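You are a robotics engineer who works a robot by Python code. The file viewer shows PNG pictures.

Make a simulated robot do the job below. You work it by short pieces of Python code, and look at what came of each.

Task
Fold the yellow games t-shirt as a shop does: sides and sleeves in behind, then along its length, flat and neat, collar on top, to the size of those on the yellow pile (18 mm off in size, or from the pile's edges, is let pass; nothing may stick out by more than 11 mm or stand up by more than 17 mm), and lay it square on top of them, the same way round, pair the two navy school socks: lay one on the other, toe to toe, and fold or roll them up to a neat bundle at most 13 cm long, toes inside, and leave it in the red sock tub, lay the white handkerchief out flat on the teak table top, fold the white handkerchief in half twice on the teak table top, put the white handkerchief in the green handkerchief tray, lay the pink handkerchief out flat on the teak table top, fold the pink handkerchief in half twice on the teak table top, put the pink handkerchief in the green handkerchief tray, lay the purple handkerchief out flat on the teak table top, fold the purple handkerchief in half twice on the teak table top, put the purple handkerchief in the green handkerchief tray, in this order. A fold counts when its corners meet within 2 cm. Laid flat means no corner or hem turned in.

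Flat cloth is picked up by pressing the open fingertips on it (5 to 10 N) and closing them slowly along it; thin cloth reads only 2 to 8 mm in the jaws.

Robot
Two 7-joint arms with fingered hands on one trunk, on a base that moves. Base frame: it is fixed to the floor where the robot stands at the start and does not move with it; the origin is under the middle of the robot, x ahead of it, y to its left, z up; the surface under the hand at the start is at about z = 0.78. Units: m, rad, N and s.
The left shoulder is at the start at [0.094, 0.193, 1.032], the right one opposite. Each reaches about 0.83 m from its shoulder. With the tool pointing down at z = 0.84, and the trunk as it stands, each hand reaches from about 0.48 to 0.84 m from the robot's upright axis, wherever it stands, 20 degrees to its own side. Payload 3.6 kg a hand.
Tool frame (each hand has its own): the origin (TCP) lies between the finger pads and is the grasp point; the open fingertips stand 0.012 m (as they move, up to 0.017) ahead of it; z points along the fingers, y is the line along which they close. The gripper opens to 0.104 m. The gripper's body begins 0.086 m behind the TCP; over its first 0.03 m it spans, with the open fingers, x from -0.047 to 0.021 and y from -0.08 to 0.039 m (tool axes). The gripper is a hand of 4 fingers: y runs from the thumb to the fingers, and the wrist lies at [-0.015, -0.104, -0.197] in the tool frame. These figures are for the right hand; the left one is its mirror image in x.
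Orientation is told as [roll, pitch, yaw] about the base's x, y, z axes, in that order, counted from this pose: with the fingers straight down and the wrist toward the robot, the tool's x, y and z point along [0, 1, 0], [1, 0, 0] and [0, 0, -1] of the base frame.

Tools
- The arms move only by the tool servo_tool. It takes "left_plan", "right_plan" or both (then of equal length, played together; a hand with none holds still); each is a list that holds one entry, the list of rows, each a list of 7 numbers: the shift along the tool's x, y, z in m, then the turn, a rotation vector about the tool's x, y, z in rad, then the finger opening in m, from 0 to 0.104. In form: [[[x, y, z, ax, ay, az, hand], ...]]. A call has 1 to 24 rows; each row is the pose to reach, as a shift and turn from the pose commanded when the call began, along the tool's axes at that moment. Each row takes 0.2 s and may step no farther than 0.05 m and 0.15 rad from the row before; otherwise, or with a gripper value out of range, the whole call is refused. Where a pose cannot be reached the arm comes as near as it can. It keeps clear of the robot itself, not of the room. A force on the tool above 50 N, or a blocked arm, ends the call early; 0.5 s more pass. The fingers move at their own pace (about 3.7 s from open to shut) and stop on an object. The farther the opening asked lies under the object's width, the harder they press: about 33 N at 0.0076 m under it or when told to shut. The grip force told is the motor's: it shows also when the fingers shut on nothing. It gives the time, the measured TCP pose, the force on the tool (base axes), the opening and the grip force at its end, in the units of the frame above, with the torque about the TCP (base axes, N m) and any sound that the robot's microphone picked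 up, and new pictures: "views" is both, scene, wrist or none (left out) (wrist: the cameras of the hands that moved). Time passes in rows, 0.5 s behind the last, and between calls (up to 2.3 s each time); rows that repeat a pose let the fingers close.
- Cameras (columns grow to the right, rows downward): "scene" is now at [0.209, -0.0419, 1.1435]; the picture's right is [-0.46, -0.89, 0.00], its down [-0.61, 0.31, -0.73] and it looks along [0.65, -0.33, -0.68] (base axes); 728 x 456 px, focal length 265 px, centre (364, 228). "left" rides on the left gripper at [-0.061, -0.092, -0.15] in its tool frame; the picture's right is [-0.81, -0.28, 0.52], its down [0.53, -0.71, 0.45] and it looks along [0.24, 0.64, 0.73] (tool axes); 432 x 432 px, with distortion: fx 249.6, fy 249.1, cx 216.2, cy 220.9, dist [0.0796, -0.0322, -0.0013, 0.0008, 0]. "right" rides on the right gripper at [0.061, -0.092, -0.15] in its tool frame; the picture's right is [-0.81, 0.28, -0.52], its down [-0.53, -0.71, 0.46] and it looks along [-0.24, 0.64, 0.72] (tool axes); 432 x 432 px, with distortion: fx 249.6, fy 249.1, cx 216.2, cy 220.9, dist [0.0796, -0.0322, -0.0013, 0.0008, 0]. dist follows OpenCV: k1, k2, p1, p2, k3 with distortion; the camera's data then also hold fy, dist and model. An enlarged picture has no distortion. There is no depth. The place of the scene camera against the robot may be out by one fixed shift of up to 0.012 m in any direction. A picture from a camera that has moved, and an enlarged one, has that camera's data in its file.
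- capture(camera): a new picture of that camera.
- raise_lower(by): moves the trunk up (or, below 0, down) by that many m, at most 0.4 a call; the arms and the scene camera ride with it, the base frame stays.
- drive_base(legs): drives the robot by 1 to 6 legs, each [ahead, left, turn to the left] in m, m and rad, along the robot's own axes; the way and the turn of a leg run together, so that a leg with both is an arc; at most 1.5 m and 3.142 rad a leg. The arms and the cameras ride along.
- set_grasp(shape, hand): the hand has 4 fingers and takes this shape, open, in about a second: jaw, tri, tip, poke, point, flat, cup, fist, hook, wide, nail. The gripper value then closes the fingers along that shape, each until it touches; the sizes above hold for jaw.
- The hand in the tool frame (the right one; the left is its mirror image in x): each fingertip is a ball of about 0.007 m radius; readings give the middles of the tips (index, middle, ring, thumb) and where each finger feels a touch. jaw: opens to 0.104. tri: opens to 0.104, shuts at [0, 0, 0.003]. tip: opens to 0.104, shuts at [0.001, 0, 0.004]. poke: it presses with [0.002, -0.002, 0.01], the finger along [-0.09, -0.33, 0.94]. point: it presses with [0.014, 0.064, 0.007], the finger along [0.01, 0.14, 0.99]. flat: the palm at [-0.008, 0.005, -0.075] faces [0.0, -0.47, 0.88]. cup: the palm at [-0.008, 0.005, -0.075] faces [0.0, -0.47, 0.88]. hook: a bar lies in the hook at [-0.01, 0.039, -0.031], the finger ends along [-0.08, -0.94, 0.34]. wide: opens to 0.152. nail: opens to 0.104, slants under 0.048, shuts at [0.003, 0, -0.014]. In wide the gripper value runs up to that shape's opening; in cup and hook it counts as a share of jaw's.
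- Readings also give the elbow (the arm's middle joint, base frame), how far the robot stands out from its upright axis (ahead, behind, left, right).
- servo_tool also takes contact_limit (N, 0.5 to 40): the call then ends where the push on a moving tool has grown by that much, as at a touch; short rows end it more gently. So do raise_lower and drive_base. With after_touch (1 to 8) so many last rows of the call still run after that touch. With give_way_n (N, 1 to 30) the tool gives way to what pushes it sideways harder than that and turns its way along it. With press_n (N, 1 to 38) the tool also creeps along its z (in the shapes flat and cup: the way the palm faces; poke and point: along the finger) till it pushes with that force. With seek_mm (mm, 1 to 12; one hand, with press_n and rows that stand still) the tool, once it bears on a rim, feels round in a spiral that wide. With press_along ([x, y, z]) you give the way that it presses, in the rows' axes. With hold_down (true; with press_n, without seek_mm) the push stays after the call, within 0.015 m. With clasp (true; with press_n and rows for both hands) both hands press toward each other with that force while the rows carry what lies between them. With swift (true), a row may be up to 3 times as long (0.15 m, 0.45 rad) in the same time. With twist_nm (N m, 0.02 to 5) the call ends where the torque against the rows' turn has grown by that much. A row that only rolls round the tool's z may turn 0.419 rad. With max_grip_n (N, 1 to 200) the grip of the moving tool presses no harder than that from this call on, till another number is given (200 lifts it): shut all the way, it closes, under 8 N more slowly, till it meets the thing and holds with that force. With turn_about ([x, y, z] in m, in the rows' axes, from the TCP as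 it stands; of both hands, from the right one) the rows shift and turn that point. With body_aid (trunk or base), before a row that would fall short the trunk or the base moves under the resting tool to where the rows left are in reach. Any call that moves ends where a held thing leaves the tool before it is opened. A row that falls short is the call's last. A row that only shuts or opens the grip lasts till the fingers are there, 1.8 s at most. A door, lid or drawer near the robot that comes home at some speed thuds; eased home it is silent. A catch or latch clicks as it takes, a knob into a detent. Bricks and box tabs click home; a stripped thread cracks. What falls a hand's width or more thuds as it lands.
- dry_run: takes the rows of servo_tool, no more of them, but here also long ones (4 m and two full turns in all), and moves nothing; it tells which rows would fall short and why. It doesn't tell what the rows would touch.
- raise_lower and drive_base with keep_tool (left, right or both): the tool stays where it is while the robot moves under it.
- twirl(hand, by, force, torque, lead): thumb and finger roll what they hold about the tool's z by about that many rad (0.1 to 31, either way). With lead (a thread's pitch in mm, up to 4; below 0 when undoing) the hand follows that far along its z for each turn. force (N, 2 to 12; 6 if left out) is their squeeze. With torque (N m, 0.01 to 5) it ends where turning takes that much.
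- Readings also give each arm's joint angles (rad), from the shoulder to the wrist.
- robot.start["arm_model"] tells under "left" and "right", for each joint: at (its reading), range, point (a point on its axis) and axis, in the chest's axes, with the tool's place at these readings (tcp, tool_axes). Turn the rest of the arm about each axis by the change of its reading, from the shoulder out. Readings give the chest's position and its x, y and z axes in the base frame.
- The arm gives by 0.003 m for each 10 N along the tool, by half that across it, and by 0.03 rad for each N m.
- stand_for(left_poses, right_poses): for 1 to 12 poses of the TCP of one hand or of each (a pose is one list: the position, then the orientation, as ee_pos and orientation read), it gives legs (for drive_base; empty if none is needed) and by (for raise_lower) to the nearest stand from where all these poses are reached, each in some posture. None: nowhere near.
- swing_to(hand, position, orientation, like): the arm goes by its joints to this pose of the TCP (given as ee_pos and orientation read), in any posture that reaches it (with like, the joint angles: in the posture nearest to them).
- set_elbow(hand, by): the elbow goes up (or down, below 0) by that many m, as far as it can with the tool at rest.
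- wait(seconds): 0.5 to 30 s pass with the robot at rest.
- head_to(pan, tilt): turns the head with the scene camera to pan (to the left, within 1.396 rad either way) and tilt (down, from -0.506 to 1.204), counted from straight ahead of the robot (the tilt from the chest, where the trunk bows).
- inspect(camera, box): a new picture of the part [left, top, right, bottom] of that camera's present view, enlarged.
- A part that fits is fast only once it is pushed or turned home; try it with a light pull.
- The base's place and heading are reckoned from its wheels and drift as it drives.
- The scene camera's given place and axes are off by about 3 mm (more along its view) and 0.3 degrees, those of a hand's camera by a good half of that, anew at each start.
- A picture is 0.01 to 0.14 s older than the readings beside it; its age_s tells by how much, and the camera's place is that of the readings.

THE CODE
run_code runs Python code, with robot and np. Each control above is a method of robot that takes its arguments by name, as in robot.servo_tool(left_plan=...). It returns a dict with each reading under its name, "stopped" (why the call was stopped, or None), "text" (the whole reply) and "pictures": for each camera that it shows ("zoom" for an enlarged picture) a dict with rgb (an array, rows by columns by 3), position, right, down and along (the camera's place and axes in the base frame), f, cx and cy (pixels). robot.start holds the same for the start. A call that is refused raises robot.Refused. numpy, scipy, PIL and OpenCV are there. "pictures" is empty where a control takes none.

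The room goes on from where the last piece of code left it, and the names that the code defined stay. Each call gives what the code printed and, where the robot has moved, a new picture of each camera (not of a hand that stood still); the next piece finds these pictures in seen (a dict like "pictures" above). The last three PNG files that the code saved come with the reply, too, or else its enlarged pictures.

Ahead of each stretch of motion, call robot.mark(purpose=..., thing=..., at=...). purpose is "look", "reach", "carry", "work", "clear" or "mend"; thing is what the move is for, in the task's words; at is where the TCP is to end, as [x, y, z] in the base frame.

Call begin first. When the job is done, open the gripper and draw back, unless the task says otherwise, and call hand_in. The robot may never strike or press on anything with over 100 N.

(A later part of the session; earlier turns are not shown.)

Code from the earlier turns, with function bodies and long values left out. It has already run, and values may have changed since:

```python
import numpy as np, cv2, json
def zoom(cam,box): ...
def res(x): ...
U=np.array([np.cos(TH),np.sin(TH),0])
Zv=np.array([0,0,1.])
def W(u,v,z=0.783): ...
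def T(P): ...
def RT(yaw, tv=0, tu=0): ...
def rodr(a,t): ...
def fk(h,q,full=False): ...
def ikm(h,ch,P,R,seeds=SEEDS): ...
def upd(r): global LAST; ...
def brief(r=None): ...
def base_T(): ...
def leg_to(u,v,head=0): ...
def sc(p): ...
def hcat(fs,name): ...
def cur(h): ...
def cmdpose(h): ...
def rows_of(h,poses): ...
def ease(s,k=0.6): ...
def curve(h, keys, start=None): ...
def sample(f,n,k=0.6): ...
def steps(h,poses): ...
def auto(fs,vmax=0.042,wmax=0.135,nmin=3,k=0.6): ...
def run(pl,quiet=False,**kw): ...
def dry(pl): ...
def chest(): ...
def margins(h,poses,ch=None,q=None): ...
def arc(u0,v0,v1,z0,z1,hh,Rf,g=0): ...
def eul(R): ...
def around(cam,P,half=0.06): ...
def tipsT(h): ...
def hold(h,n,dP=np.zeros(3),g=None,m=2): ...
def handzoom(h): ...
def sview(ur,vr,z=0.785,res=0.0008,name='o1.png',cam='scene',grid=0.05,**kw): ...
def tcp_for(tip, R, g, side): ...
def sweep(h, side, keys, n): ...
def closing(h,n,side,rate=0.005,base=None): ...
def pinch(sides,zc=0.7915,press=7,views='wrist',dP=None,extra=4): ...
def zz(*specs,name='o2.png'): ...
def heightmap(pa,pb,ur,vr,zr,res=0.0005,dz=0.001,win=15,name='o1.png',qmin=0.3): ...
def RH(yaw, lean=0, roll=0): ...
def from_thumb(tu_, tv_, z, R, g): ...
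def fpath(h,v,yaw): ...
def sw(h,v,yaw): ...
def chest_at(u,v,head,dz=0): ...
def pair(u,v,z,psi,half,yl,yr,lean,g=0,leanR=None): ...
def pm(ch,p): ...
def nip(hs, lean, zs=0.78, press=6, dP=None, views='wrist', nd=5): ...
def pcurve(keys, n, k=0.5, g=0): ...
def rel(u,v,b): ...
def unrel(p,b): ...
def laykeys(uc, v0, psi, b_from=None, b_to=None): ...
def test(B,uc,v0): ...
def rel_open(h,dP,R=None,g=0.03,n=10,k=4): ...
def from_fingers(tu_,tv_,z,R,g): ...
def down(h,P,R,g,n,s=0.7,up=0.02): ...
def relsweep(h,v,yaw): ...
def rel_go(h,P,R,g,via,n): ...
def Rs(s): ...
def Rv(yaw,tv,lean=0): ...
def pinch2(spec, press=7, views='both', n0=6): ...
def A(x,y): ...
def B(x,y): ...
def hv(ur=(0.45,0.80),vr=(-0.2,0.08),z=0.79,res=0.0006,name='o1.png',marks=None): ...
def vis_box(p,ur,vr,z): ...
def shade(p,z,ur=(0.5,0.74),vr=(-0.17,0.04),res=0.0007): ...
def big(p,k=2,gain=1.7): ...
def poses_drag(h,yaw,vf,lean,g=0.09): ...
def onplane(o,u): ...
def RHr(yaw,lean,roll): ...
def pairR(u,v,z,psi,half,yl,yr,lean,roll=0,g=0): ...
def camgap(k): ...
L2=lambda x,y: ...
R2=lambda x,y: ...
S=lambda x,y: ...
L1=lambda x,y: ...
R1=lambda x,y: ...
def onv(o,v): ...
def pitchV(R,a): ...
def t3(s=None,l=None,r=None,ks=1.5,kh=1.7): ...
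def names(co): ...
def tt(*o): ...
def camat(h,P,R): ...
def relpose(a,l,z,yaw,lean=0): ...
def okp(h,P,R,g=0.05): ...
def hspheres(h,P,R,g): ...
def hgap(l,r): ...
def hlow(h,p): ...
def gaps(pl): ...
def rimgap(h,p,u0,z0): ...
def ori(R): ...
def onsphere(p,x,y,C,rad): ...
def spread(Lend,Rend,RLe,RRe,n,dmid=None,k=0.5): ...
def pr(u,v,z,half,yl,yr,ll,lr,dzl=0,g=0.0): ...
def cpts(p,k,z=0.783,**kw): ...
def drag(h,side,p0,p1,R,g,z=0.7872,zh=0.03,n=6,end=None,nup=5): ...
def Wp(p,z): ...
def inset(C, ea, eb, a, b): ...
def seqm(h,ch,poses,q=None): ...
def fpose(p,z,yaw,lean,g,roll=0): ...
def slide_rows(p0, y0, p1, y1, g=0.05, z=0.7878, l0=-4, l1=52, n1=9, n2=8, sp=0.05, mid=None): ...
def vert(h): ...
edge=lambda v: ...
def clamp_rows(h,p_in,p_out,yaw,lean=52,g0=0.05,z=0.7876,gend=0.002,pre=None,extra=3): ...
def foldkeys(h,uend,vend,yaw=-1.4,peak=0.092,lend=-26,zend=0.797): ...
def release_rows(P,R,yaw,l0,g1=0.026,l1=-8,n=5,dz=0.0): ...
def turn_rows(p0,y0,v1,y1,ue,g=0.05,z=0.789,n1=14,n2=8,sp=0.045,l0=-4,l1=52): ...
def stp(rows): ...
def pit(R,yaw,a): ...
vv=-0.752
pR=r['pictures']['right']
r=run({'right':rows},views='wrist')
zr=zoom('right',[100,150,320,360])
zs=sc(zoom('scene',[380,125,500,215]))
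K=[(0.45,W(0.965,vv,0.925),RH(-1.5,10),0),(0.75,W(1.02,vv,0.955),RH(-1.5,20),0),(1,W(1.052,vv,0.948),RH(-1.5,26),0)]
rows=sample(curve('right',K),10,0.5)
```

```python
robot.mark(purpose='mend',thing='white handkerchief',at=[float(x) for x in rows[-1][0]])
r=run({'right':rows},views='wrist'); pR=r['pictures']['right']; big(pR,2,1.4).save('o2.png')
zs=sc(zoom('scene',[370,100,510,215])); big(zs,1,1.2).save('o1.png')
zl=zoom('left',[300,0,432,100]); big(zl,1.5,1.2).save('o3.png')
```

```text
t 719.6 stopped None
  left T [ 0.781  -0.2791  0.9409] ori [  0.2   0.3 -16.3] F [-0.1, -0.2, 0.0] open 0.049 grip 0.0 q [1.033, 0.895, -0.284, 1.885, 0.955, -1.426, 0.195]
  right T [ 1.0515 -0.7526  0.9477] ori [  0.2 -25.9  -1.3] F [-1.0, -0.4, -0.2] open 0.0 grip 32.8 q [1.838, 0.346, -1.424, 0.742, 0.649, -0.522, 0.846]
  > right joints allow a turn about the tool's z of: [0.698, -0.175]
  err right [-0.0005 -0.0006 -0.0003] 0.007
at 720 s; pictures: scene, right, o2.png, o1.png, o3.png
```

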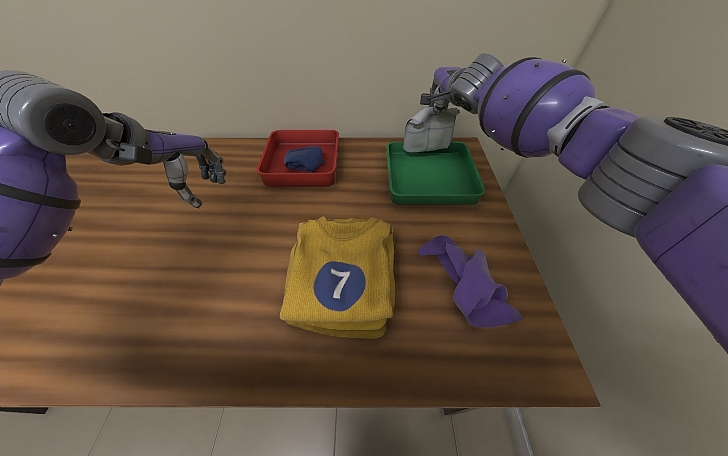

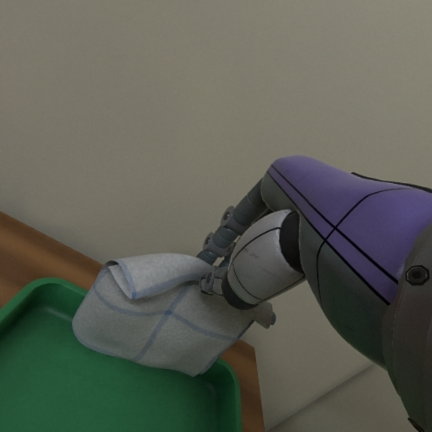

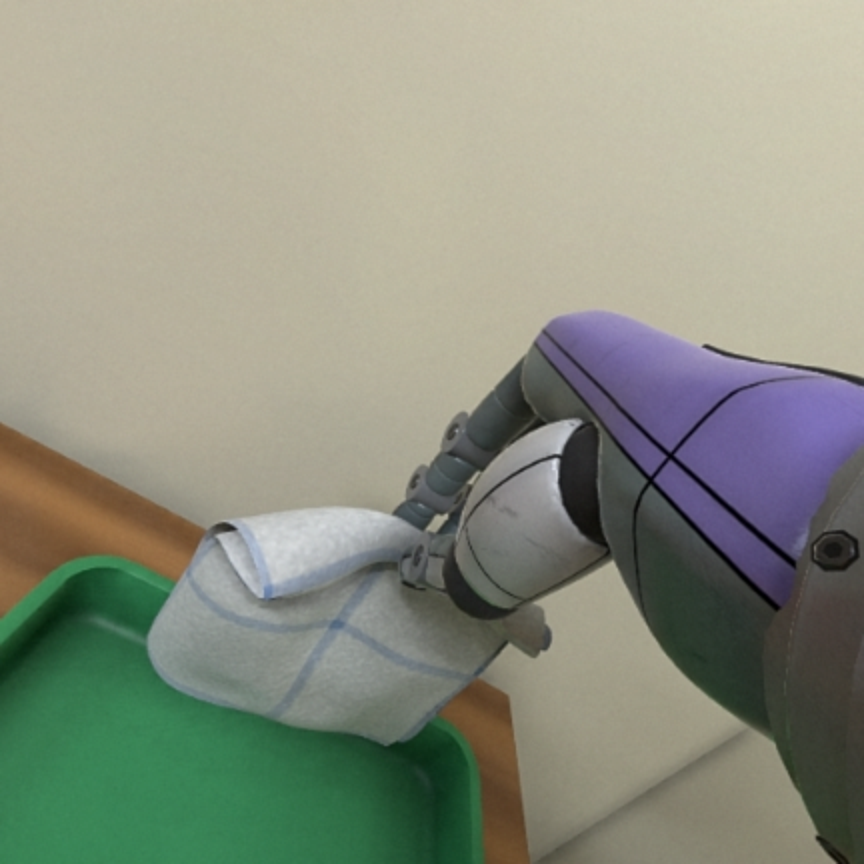

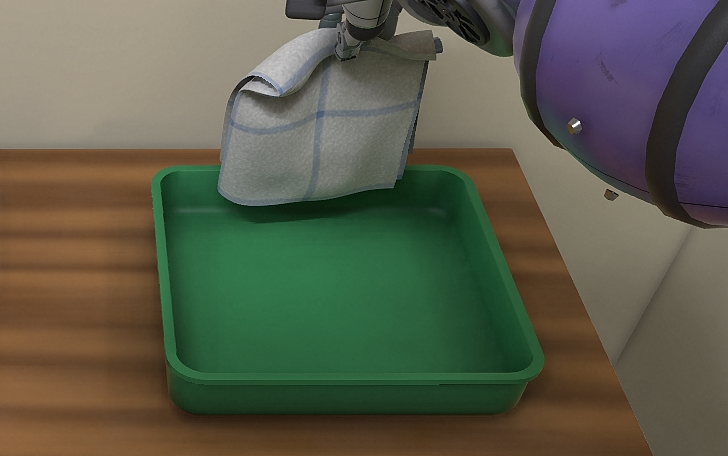

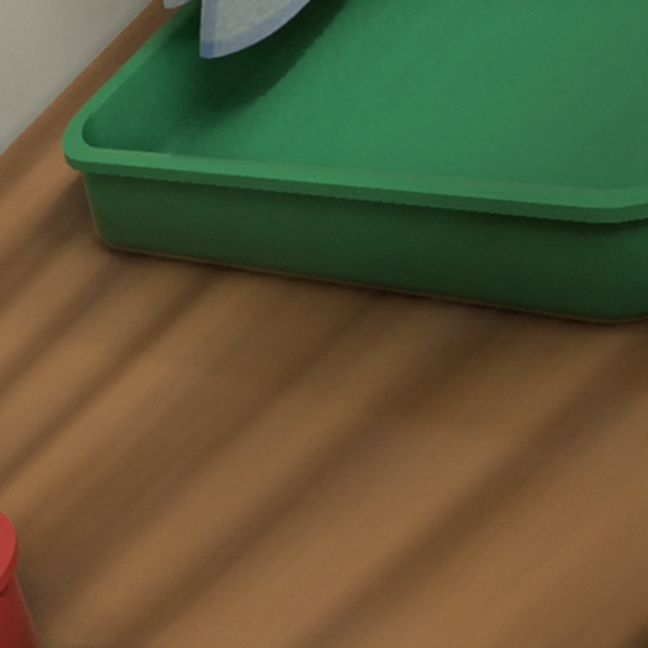

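```python
P=cur('right')[0]
for n,a,b in(('cross',(320,114),(338,625)),('lowM',(310,199),(280,716)),('lowR',(393,188),(388,745)),('creaseL',(279,95),(266,597)),('ridgeL',(245,78),(220,526))):
    X,e=tt((zs,*a),(pR,b[0]/2,b[1]/2)); print(n,X,np.round(X-T(P),3),e)
print(tt((zs,220,188),(zl,204/1.5,57/1.5)))
cpts(zs,1,0.822,iFL=(163,175),iFR=(462,175),iNL=(180,372),iNR=(528,368)); cpts(zs,1,0.786,fl=(175,212),fr=(440,213))
```

```text
cross [ 1.047  -0.7483  0.8975] [-0.005  0.004 -0.05 ] 0.0011
lowM [ 1.0558 -0.758   0.8253] [ 0.004 -0.005 -0.122] 0.0004
lowR [ 1.0631 -0.8173  0.8271] [ 0.012 -0.065 -0.121] 0.0017
creaseL [ 1.0086 -0.7101  0.9344] [-0.043  0.043 -0.013] 0.0
ridgeL [ 1.0183 -0.6899  0.9404] [-0.033  0.063 -0.007] 0.0001
(array([ 1.0735, -0.6953,  0.8184]), np.float64(0.0042))
{'iFL': [1.0934, -0.6549], 'iFR': [1.086, -0.877], 'iNL': [0.8855, -0.6468], 'iNR': [0.8819, -0.8637]}
{'fl': [1.0975, -0.6673], 'fr': [1.0895, -0.8716]}
at 720 s; pictures: none, as the robot has not moved
```

```python
vv=-0.757
K=[(0.2,W(1.056,vv,0.914),RH(-1.5,26),0),(0.42,W(1.018,vv,0.892),RH(-1.5,26),0),(0.62,W(0.978,vv,0.866),RH(-1.5,26),0),(0.82,W(0.948,vv,0.838),RH(-1.5,22),0),(1,W(0.938,vv,0.816),RH(-1.5,9),0)]
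rows=sample(curve('right',K),14,0.3); print(steps('right',rows),min(margins('right',rows)),[rimgap('right',p,0.882,0.822) for p in rows[-6:]])
robot.mark(purpose='carry',thing='white handkerchief',at=[float(x) for x in rows[-1][0]])
r=run({'right':rows},views='wrist'); zr=zoom('right',[100,150,320,360]); big(zr,2,1.5).save('o2.png')
zs=sc(zoom('scene',[380,125,500,215])); big(zs,1,1.2).save('o1.png')
```

```text
(np.float64(0.02049505362054627), np.float64(0.08306800442249863)) 0.56 [0.052, 0.039, 0.029, 0.024, 0.021, 0.018]
t 723.5 stopped None
  left T [ 0.7811 -0.279   0.9407] ori [  0.2   0.3 -16.3] F [0.2, -0.2, -0.1] open 0.049 grip 0.1 q [1.03, 0.895, -0.286, 1.883, 0.953, -1.424, 0.195]
  right T [ 0.9394 -0.7567  0.8158] ori [-0.1 -9.  -1.8] F [-0.7, -0.4, -0.1] open 0.0 grip 33.0 q [1.663, 0.543, -1.48, 1.131, 0.656, -0.742, 0.969]
  > right joints allow a turn about the tool's z of: [1.222, -0.349]
  err right [ 0.0014  0.0003 -0.0002] 0.006
at 724 s; pictures: scene, right, o2.png, o1.png
```

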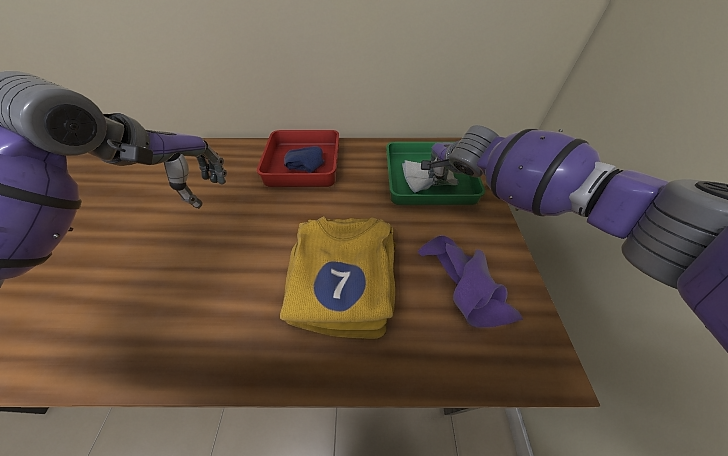

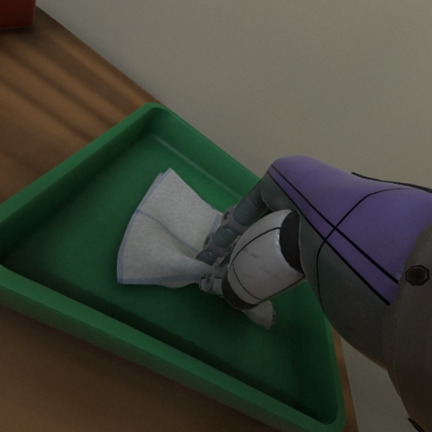

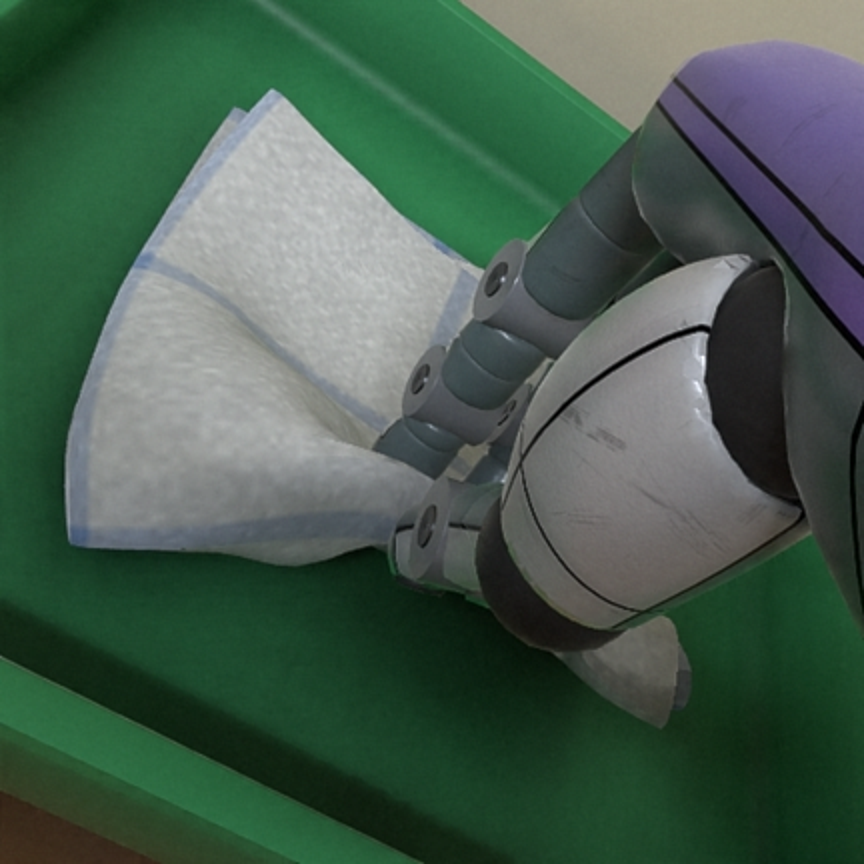

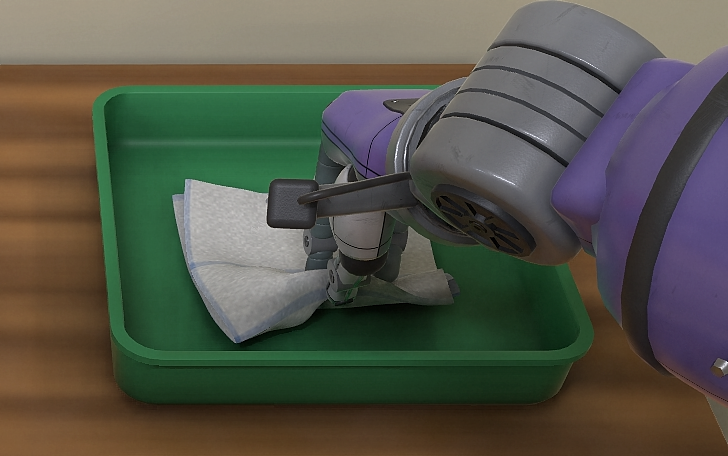

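```python
P,R=cur('right'); fi=T(P+R@np.array([0,0.007,0.0035])); print(fi)
rows=[]
for i,(g,l,du,dz) in enumerate([(0.0126,7,0,0),(0.0126,4,0,0.001),(0.017,1,0,0.002),(0.022,-2,0,0.004),(0.028,-4,-0.001,0.007),(0.03,-4,-0.003,0.014),(0.03,-4,-0.007,0.026),(0.03,-2,-0.012,0.045)]):
    ge=min(g,0.0055*(i+1)); Pq,Rq,_=fpose((fi[0]+du,fi[1]),fi[2]+dz,-1.5,l,ge); rows.append((Pq,Rq,g))
print([rimgap('right',p,0.882,0.822) for p in rows])
rows+=sample(curve('right',[(1,W(0.84,-0.79,0.96),RH(5,0),0.036)],start=rows[-1]),6,0.4)
robot.mark(purpose='clear',thing='white handkerchief',at=[float(x) for x in rows[-1][0]])
r=run({'right':rows},views='wrist'); big(r['pictures']['right'],2,1.4).save('o2.png')
zs=sc(zoom('scene',[380,125,500,215])); big(zs,1,1.2).save('o1.png')
```

```text
[ 0.94684099 -0.75689796  0.81343754]
[0.018, 0.016, 0.014, 0.013, 0.013, 0.012, 0.017, 0.031]
t 726.7 stopped None
  left T [ 0.7809 -0.2791  0.9407] ori [  0.2   0.3 -16.3] F [-0.2, -0.1, 0.1] open 0.049 grip 0.0 q [1.031, 0.895, -0.284, 1.883, 0.955, -1.426, 0.195]
  right T [ 0.8389 -0.7905  0.9605] ori [-0.1 -0.1  5.1] F [-0.8, -0.3, -0.1] open 0.0358 grip 0.0 q [1.925, 0.915, -1.447, 1.689, 1.072, -1.101, 0.749]
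  > right joints allow a turn about the tool's z of: [2.269, -1.745]
  err right [-0.0011 -0.0005  0.0005] 0.003
at 727 s; pictures: scene, right, o2.png, o1.png
```

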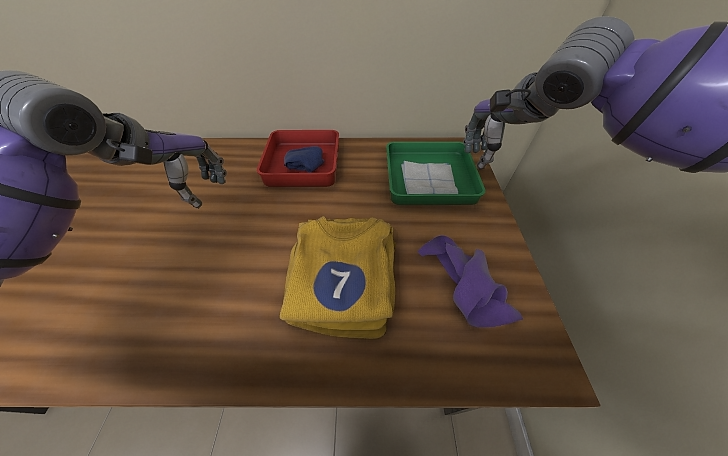

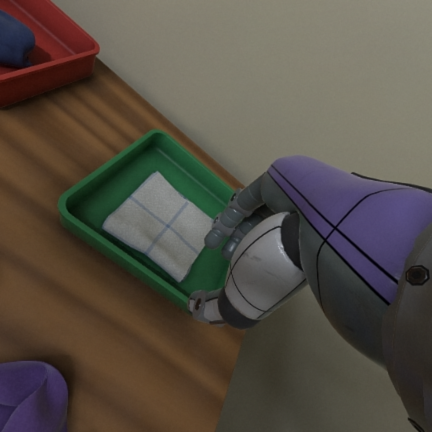

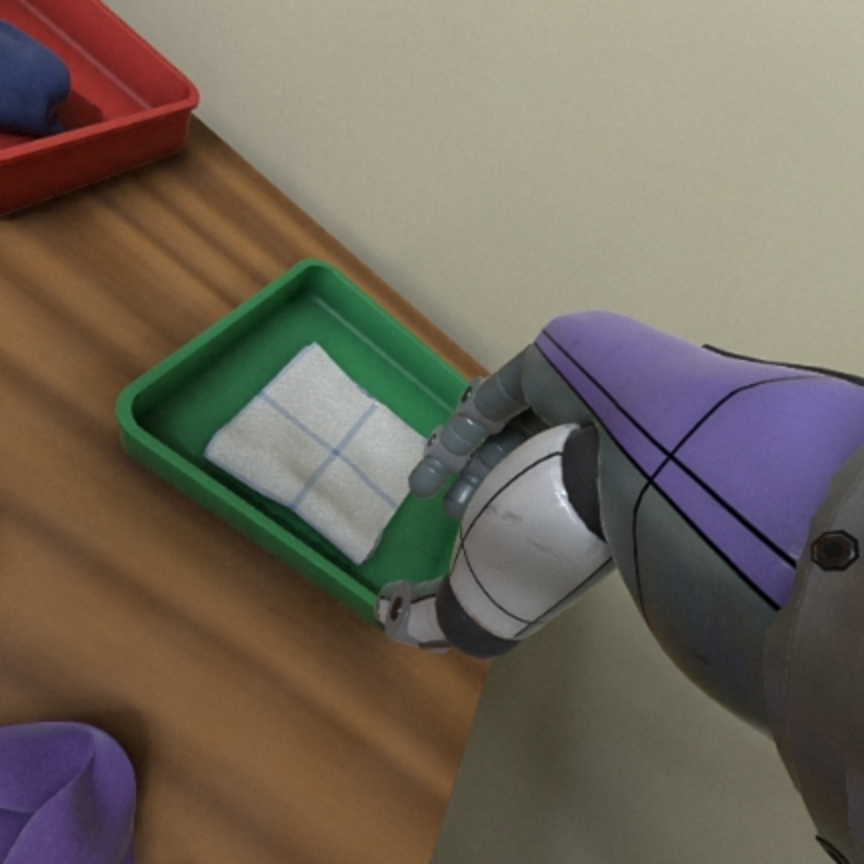

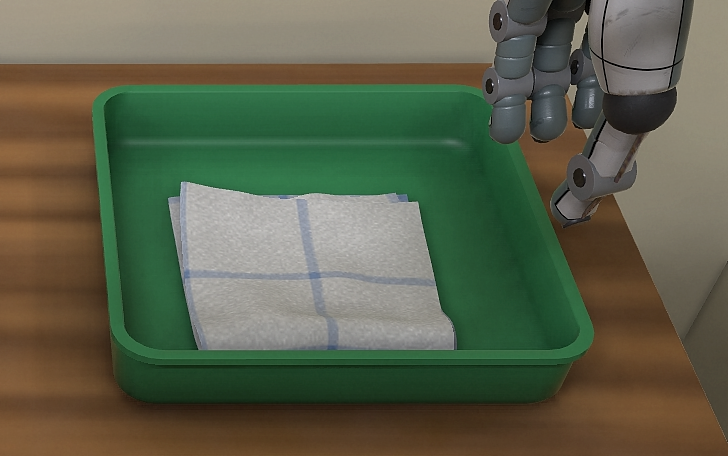

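```python
z1=sc(zoom('scene',[432,152,464,172])); big(z1,1,1.3).save('o1.png')
z2=zoom('right',[140,160,230,250]); big(z2,2,1.5).save('o2.png')
z3=sc(zoom('scene',[400,225,550,335])); big(z3,1.5,1.8).save('o3.png')
cpts(zs,1,0.789,top=(419,203)); cpts(zs,1,0.786,l1=(388,194),l2=(407,194))
```

```text
{'top': [1.0328, -0.8319]}
{'l1': [1.0454, -0.8174], 'l2': [1.045, -0.8285]}
at 727 s; pictures: o1.png, o2.png, o3.png
```

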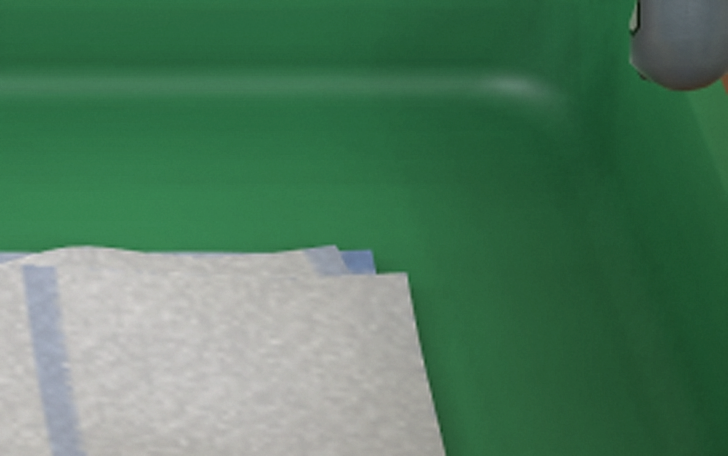

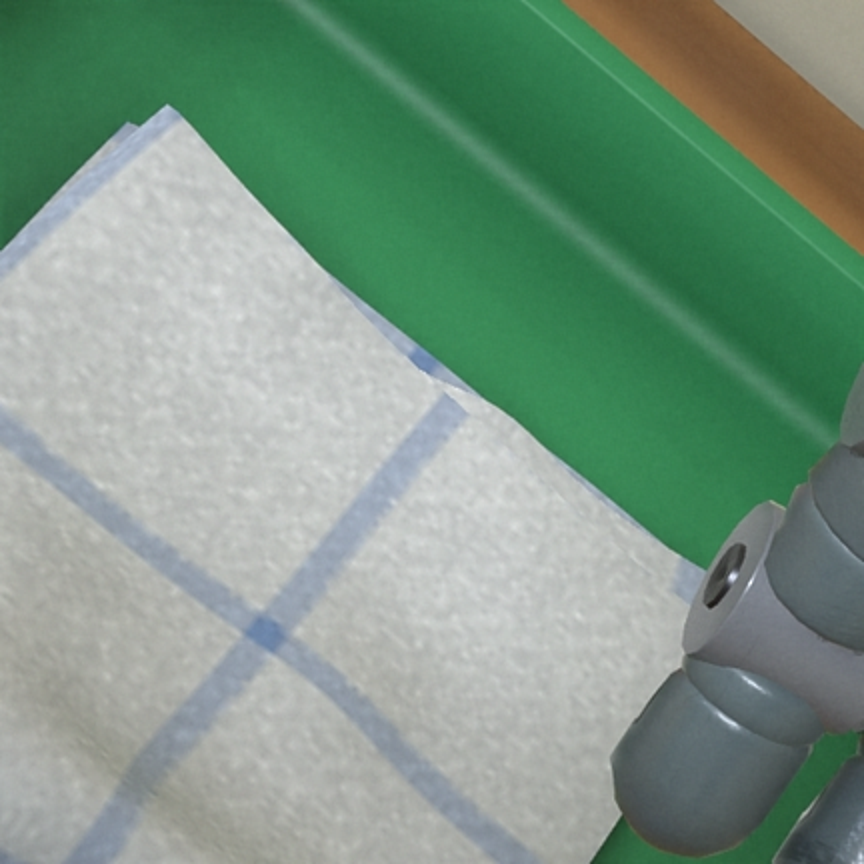

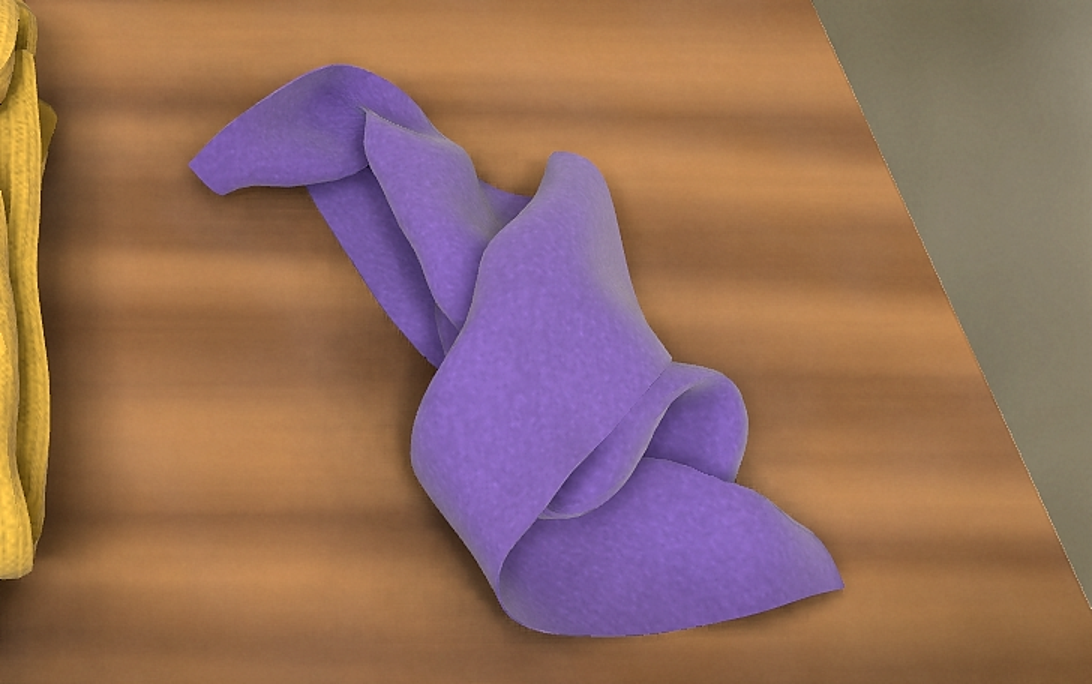

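```python
robot.mark(purpose='reach',thing='pink handkerchief',at=[float(x) for x in W(0.80,0.57,0.94)])
r=upd(robot.drive_base(legs=[leg_to(0.25,0.29,-1.4)])); brief(r); print(base_T())
hv((0.44,1.22),(0.2,0.8),z=0.785,res=0.0011)
```

```text
t 734.5 stopped None
  left T [0.7929 0.5507 0.9407] ori [  0.2   0.3 -16.1] F [-0.3, -0.2, 0.2] open 0.049 grip 0.1 q [1.031, 0.895, -0.284, 1.885, 0.955, -1.426, 0.195]
  right T [0.853  0.0398 0.9602] ori [-0.1  0.1  5.3] F [-0.8, -0.4, -0.1] open 0.0358 grip 0.0 q [1.925, 0.913, -1.447, 1.686, 1.073, -1.101, 0.749]
(np.float64(0.24756574558806965), np.float64(0.27054138613421636), np.float64(-1.3022549563592847))
at 734 s; pictures: scene, right, left, o1.png
```

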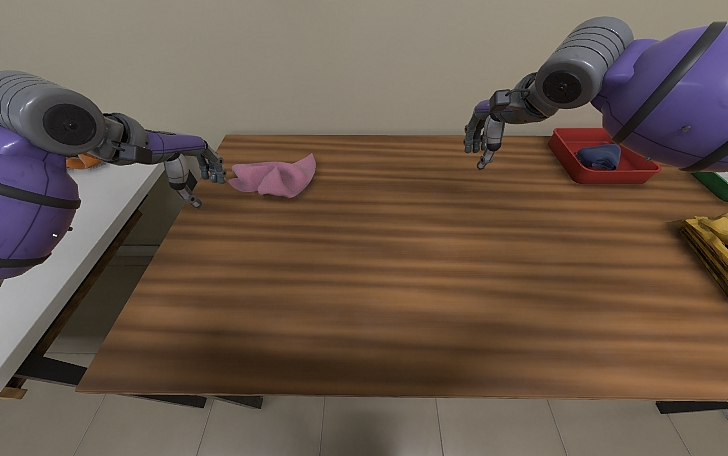

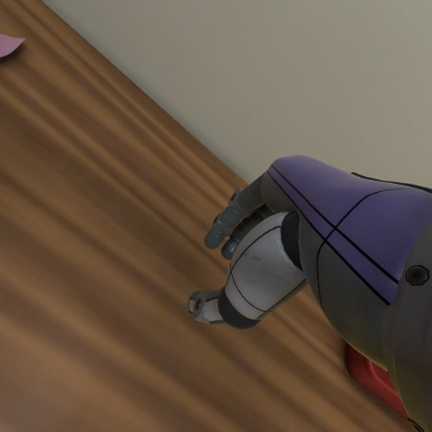

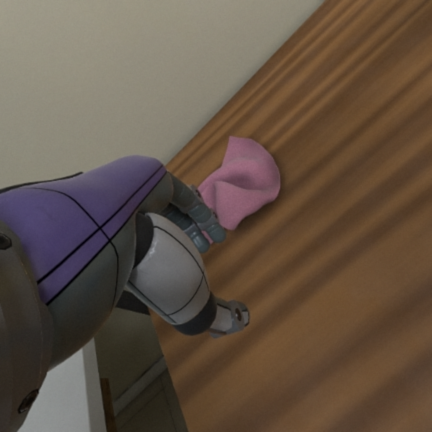

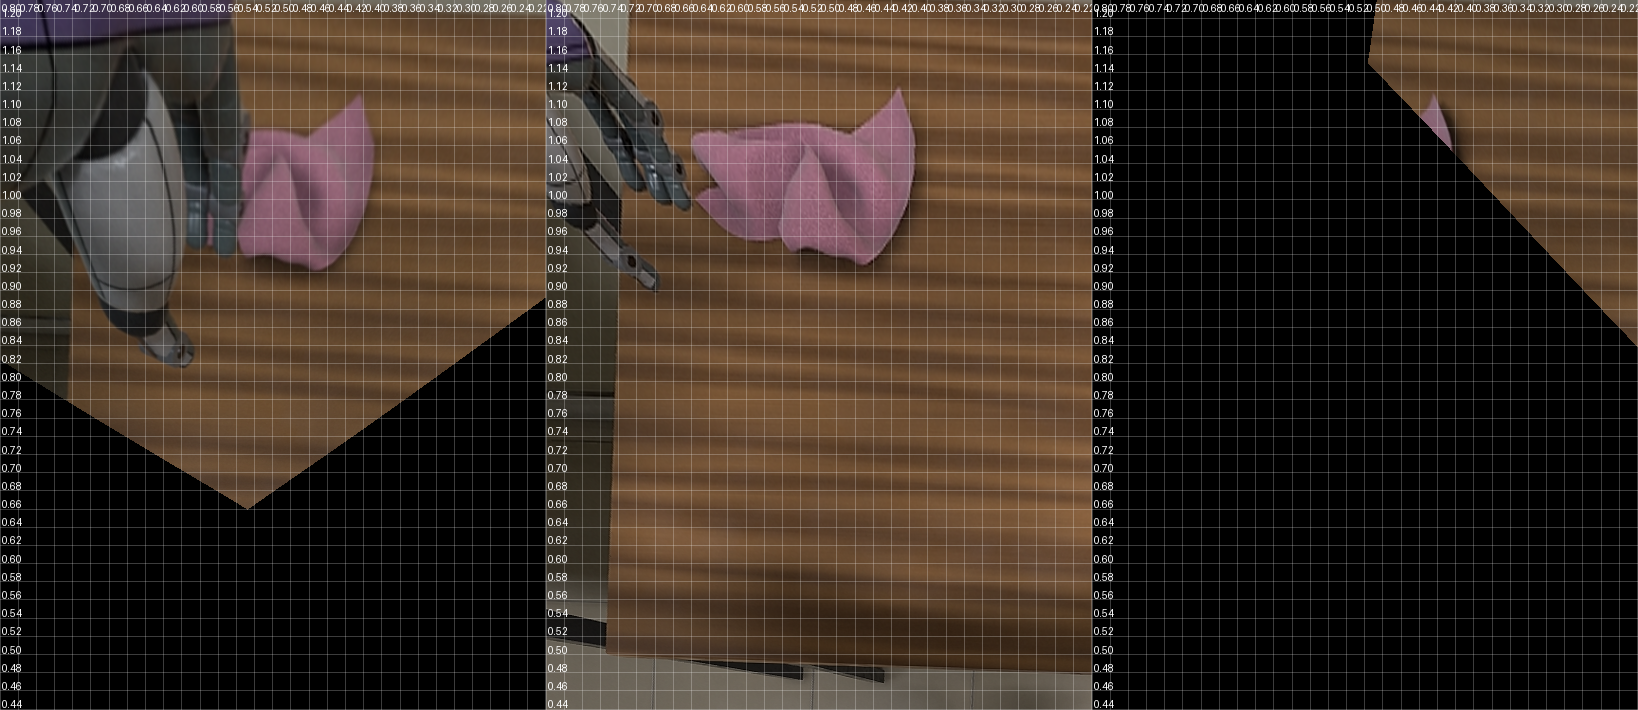

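```python
zs=sc(zoom('scene',[220,140,330,209])); big(zs,1.5,1.3).save('o1.png')
zl=zoom('left',[180,125,295,240]); big(zl,2,1.4).save('a.png'); zr=zoom('right',[0,10,60,70]); big(zr,2,1.5).save('b.png'); hcat(['a.png','b.png'],'o2.png')
```

```text
at 734 s; pictures: o1.png, o2.png
```

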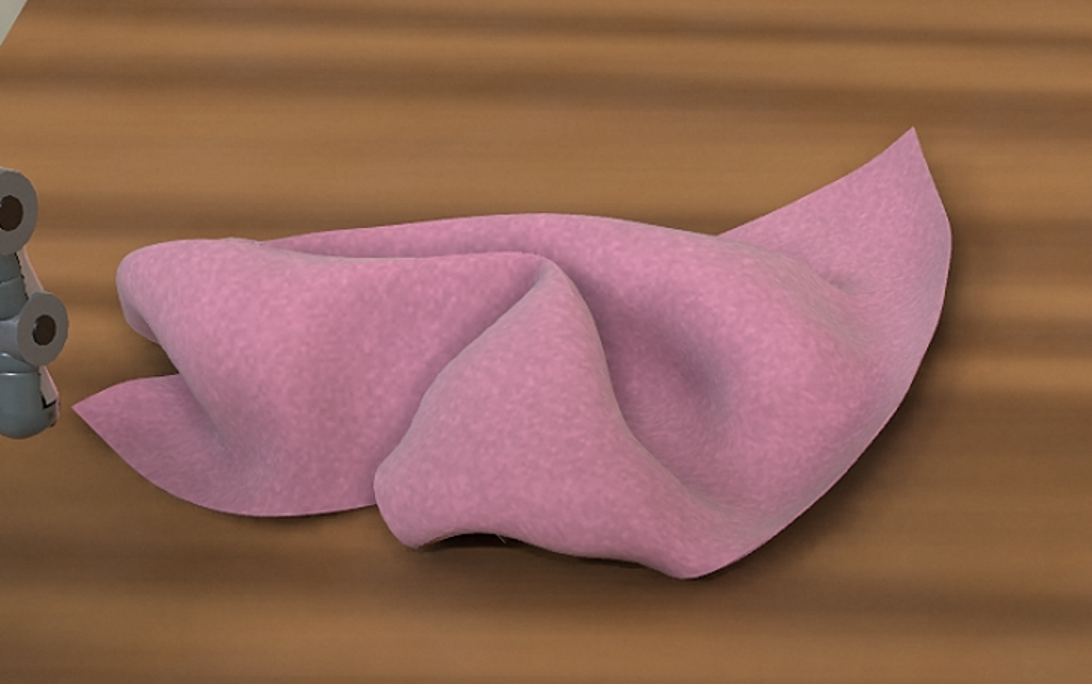

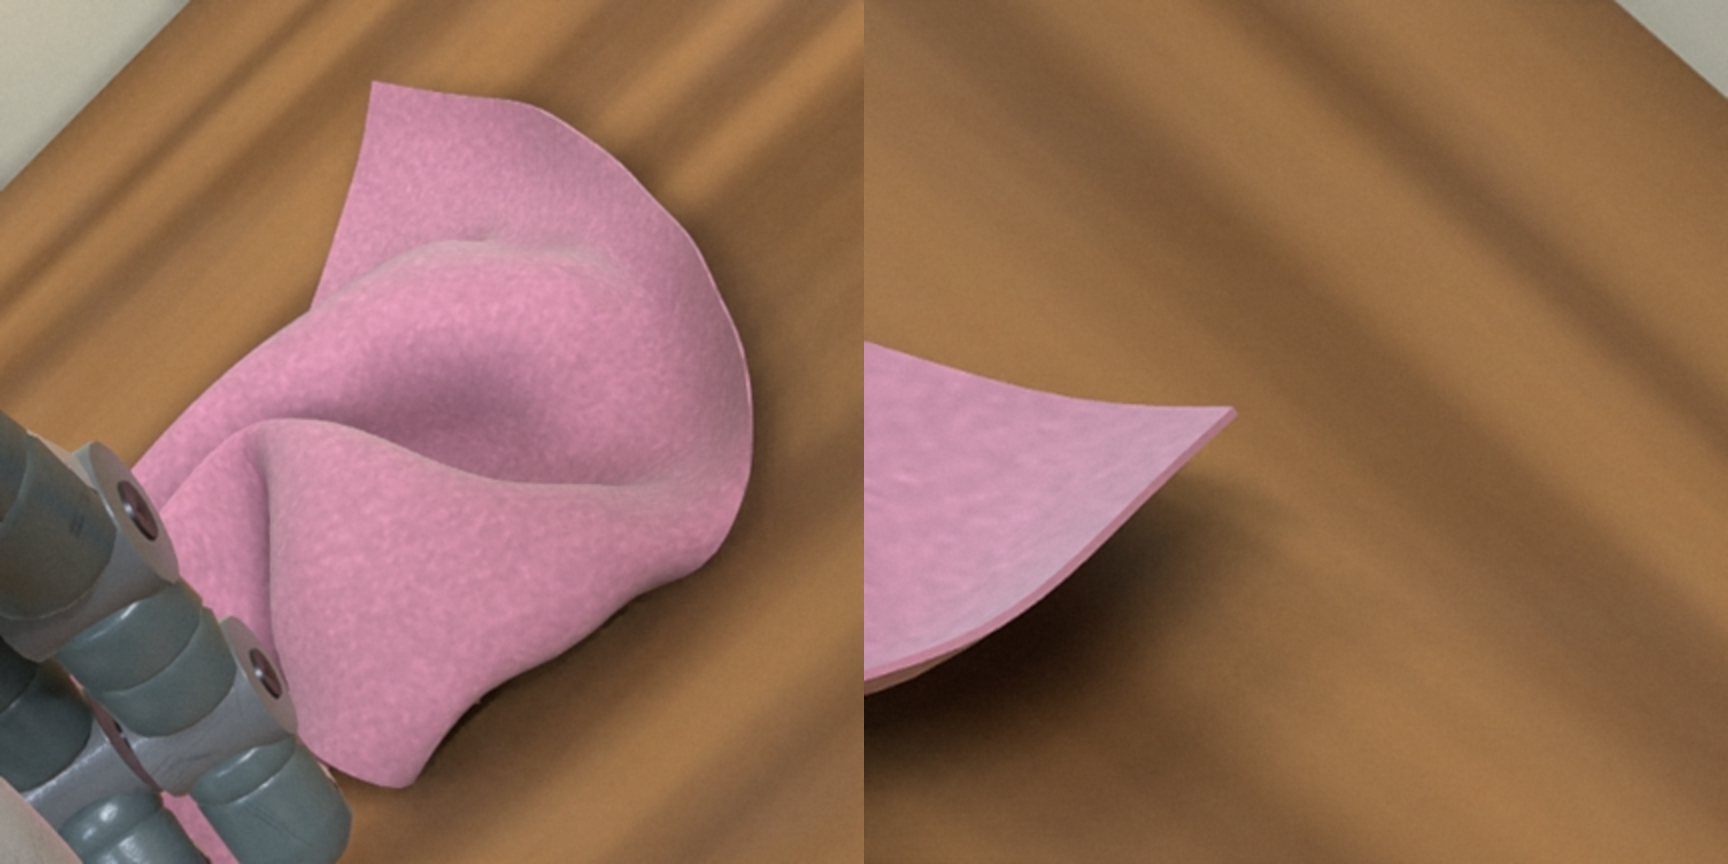

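```python
print(tt((zs,913/1.5,127/1.5),(zl,373/2,81/2),(zr,371/2,408/2)))
def curve3(pa,ka,A,pb,kb,B):
    # match points of polyline A (picture pa) to the polyline B (picture pb)
    B=np.array(B,float); d=np.r_[0,np.cumsum(np.linalg.norm(np.diff(B,axis=0),axis=1))]; Bi=np.array([np.interp(np.linspace(0,d[-1],200),d,B[:,j]) for j in (0,1)]).T
    for a in A:
        res=[tt((pa,a[0]/ka,a[1]/ka),(pb,b[0]/kb,b[1]/kb)) for b in Bi]
        ok=[x for x in res if 0.775<x[0][2]<1.2]; 
        if ok: X,e=min(ok,key=lambda x:x[1]); print(a,X,e)
hemS=[(913,127),(925,165),(945,210),(951,245),(947,290),(935,335),(915,380),(880,430),(830,490),(770,540),(720,570),(690,578)]
hemL=[(373,81),(450,93),(510,100),(560,118),(620,160),(680,222),(720,290),(745,350),(753,410),(748,470),(735,530),(705,567)]
curve3(zs,1.5,hemS,zl,2,hemL)
print('other hem'); curve3(zs,1.5,[(880,155),(830,185),(770,215),(722,234)],zl,2,[(373,81),(365,140),(345,210),(311,308)])
cpts(zs,1.5,0.783,Lc=(73,408))
```

```text
(array([1.1015, 0.4082, 0.7983]), np.float64(0.003))
(913, 127) [1.1059 0.4077 0.7945] 0.0023
(925, 165) [1.0971 0.4041 0.7901] 0.0002
(945, 210) [1.0786 0.3968 0.7873] 0.0001
(951, 245) [1.0597 0.3931 0.7892] 0.0001
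(947, 290) [1.038  0.3922 0.7903] 0.0002
(935, 335) [1.0177 0.3939 0.7904] 0.0001
(915, 380) [0.9985 0.3977 0.7905] 0.0
(880, 430) [0.9755 0.4048 0.7927] 0.0001
(830, 490) [0.9508 0.4154 0.7939] 0.0001
(770, 540) [0.9317 0.4289 0.7945] 0.0
(720, 570) [0.9218 0.4408 0.7936] 0.0001
(690, 578) [0.9148 0.4465 0.7981] 0.0001
other hem
(880, 155) [1.0893 0.4153 0.7996] 0.0
(830, 185) [1.0785 0.4294 0.7971] 0.0
(770, 215) [1.0688 0.4466 0.794 ] 0.0
(722, 234) [1.0585 0.4589 0.7955] 0.0
{'Lc': [1.002, 0.636]}
at 734 s; pictures: none, as the robot has not moved
```

```python
c=cpts(zs,1.5,0.783,tip=(73,408),up=(135,379),up2=(180,375),foot=(230,450),lo1=(130,465),lo2=(200,505),lo3=(300,515),press=(150,435))
for yw in (0,-15,-30,-45):
    for ln in (-4,-2):
        p=fpose((0.99,0.61),0.788,yw,ln,0.04); print(yw,ln,margins('left',[p]),okp('left',*p[:2]))
sview((0.44,0.54),(0.0,0.76),z=0.780,res=0.0005,name='o1.png',grid=0.02)
```

```text
{'tip': [1.002, 0.636], 'up': [1.0139, 0.6219], 'up2': [1.0152, 0.6096], 'foot': [0.9833, 0.5873], 'lo1': [0.978, 0.6134], 'lo2': [0.9615, 0.5898], 'lo3': [0.9568, 0.5616], 'press': [0.9901, 0.6112]}
0 -4 [0.28] True
0 -2 [0.45] True
-15 -4 [-0.023] False
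-15 -2 [-0.017] False
-30 -4 [-0.053] False
-30 -2 [-0.049] False
-45 -4 [-0.085] False
-45 -2 [-0.083] False
at 734 s; pictures: scene, o1.png
```

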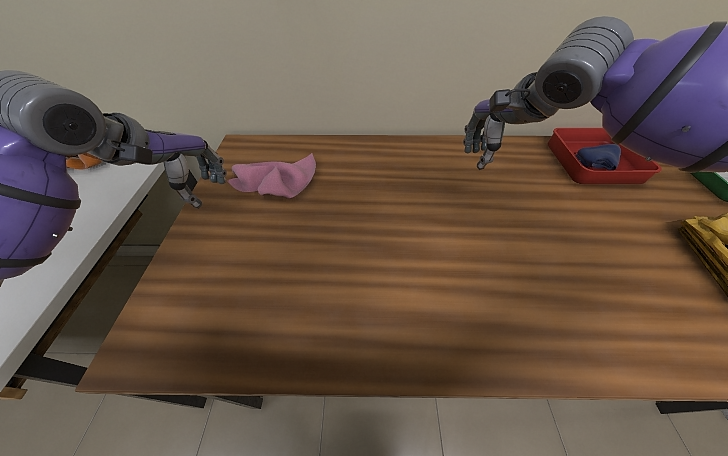

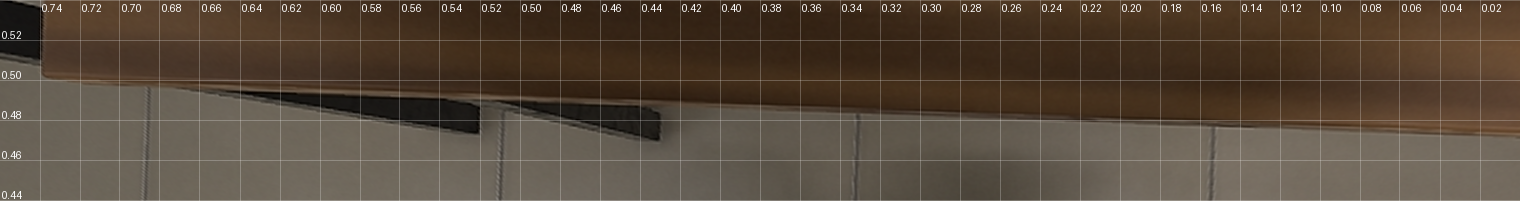

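```python
edge=lambda v:0.480+0.040*(v-0.21)
p0=np.array([0.994,0.604]); a=fpose(p0,0.7885,0,-3,0.04)
A_=auto({'left':curve('left',[(0.68,a[0]+Zv*0.045-U*0.012,RH(-1,-2),0.04),(1,*a)])},k=0.5,vmax=0.04)['left']
print(len(A_),margins('left',A_))
robot.mark(purpose='reach',thing='pink handkerchief',at=[float(x) for x in a[0]])
r=run({'left':A_},views='wrist'); print(np.round(tipsT('left'),4).tolist())
zl=zoom('left',[150,170,300,320]); big(zl,2,1.3).save('o1.png')
```

```text
10 [0.7, 0.78, 0.83, 0.89, 0.96, 0.81, 0.68, 0.54, 0.42, 0.31]
t 737.3 stopped None
  left T [0.967  0.6037 0.7936] ori [ 0.1  3.1 -0.2] F [0.0, 0.0, 0.4] open 0.0396 grip 0.1 q [1.59, 0.363, -0.466, 0.335, 0.717, -0.834, -0.243]
  right T [0.853  0.0392 0.96  ] ori [-0.1  0.1  5.3] F [-0.8, -0.6, -0.1] open 0.0358 grip 0.1 q [1.925, 0.913, -1.447, 1.686, 1.073, -1.101, 0.749]
  > left joints allow a turn about the tool's z of: [0.0, -0.698]
  err left [-0.0002 -0.0003  0.0002] 0.005
[[0.9933, 0.5975, 0.7881], [0.994, 0.615, 0.7884], [0.9953, 0.6308, 0.7922], [0.9391, 0.6032, 0.7918]]
at 737 s; pictures: scene, left, o1.png
```

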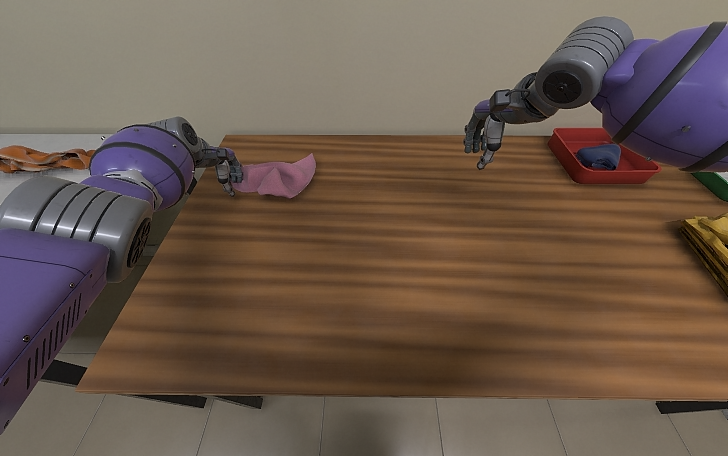

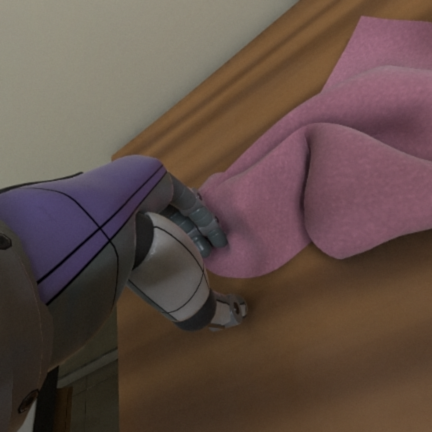

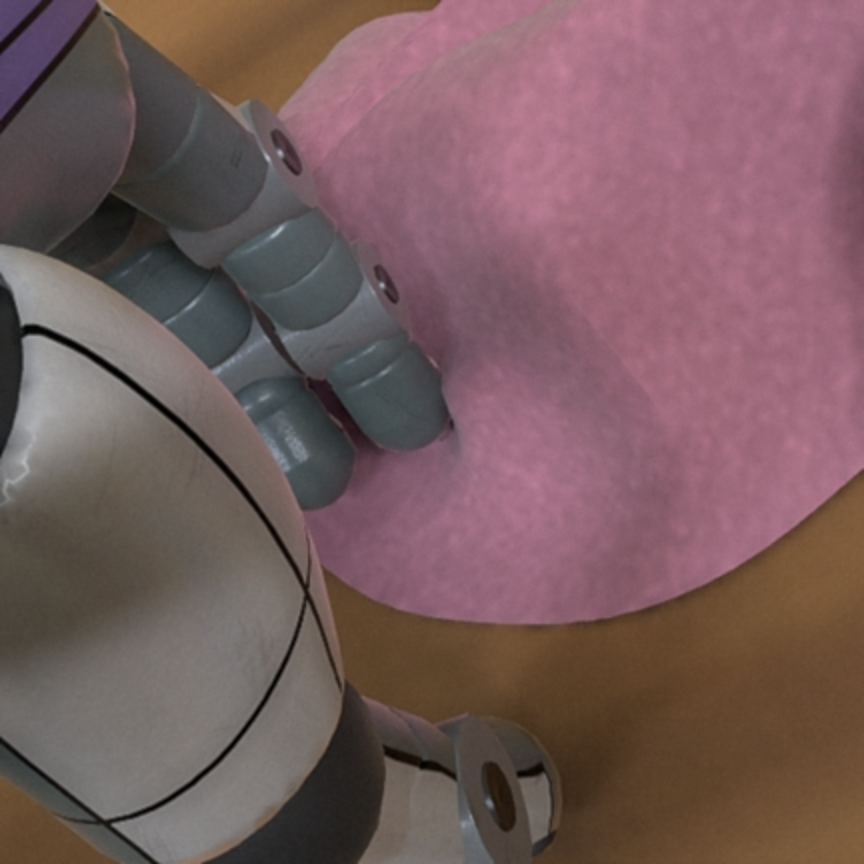

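```python
p1=np.array([0.765,0.59]); n=12
rows=[fpose(p0+(p1-p0)*ease(max(0,i)/n,0.7),0.7878,0,-4,0.04) for i in range(0,n+1)]
rows=[(P,R,0.04+0.01*min(1,i/8)) for i,(P,R,g) in enumerate(rows)]
rows=[fpose(p0+(p1-p0)*ease(i/n,0.7),0.7878,0,-3-min(1,i/4),0.04+0.01*min(1,i/8)) for i in range(0,n+1)]
print(margins('left',rows))
robot.mark(purpose='work',thing='pink handkerchief',at=[float(x) for x in rows[-1][0]])
r=run({'left':rows},press_n=4,press_along=vert('left'),views='wrist'); print(np.round(tipsT('left'),4).tolist())
big(r['pictures']['left'],2,1.3).save('o2.png'); sview((0.66,1.1),(0.36,0.74),z=0.785,res=0.0006,name='o1.png',grid=0.02)
```

```text
[0.29, 0.5, 0.7, 0.88, 0.94, 0.92, 0.91, 0.91, 0.85, 0.76, 0.69, 0.63, 0.6]
t 740.4 stopped None
  left T [0.7349 0.5897 0.7939] ori [0.2 3.2 0.3] F [1.2, 0.0, 4.8] open 0.0497 grip 0.0 q [0.557, 0.908, -0.213, 1.915, 0.651, -1.157, 0.469]
  right T [0.8528 0.0391 0.9601] ori [-0.1  0.1  5.2] F [-0.7, -0.2, -0.4] open 0.0358 grip 0.0 q [1.925, 0.913, -1.447, 1.686, 1.073, -1.101, 0.749]
  > left joints allow a turn about the tool's z of: [3.316, -3.665]
  err left [ 0.0016 -0.0003  0.0004] 0.015
[[0.7672, 0.5838, 0.7875], [0.7677, 0.6012, 0.788], [0.7669, 0.6175, 0.7923], [0.7014, 0.5904, 0.7929]]
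at 740 s; pictures: scene, left, o2.png, o1.png
```

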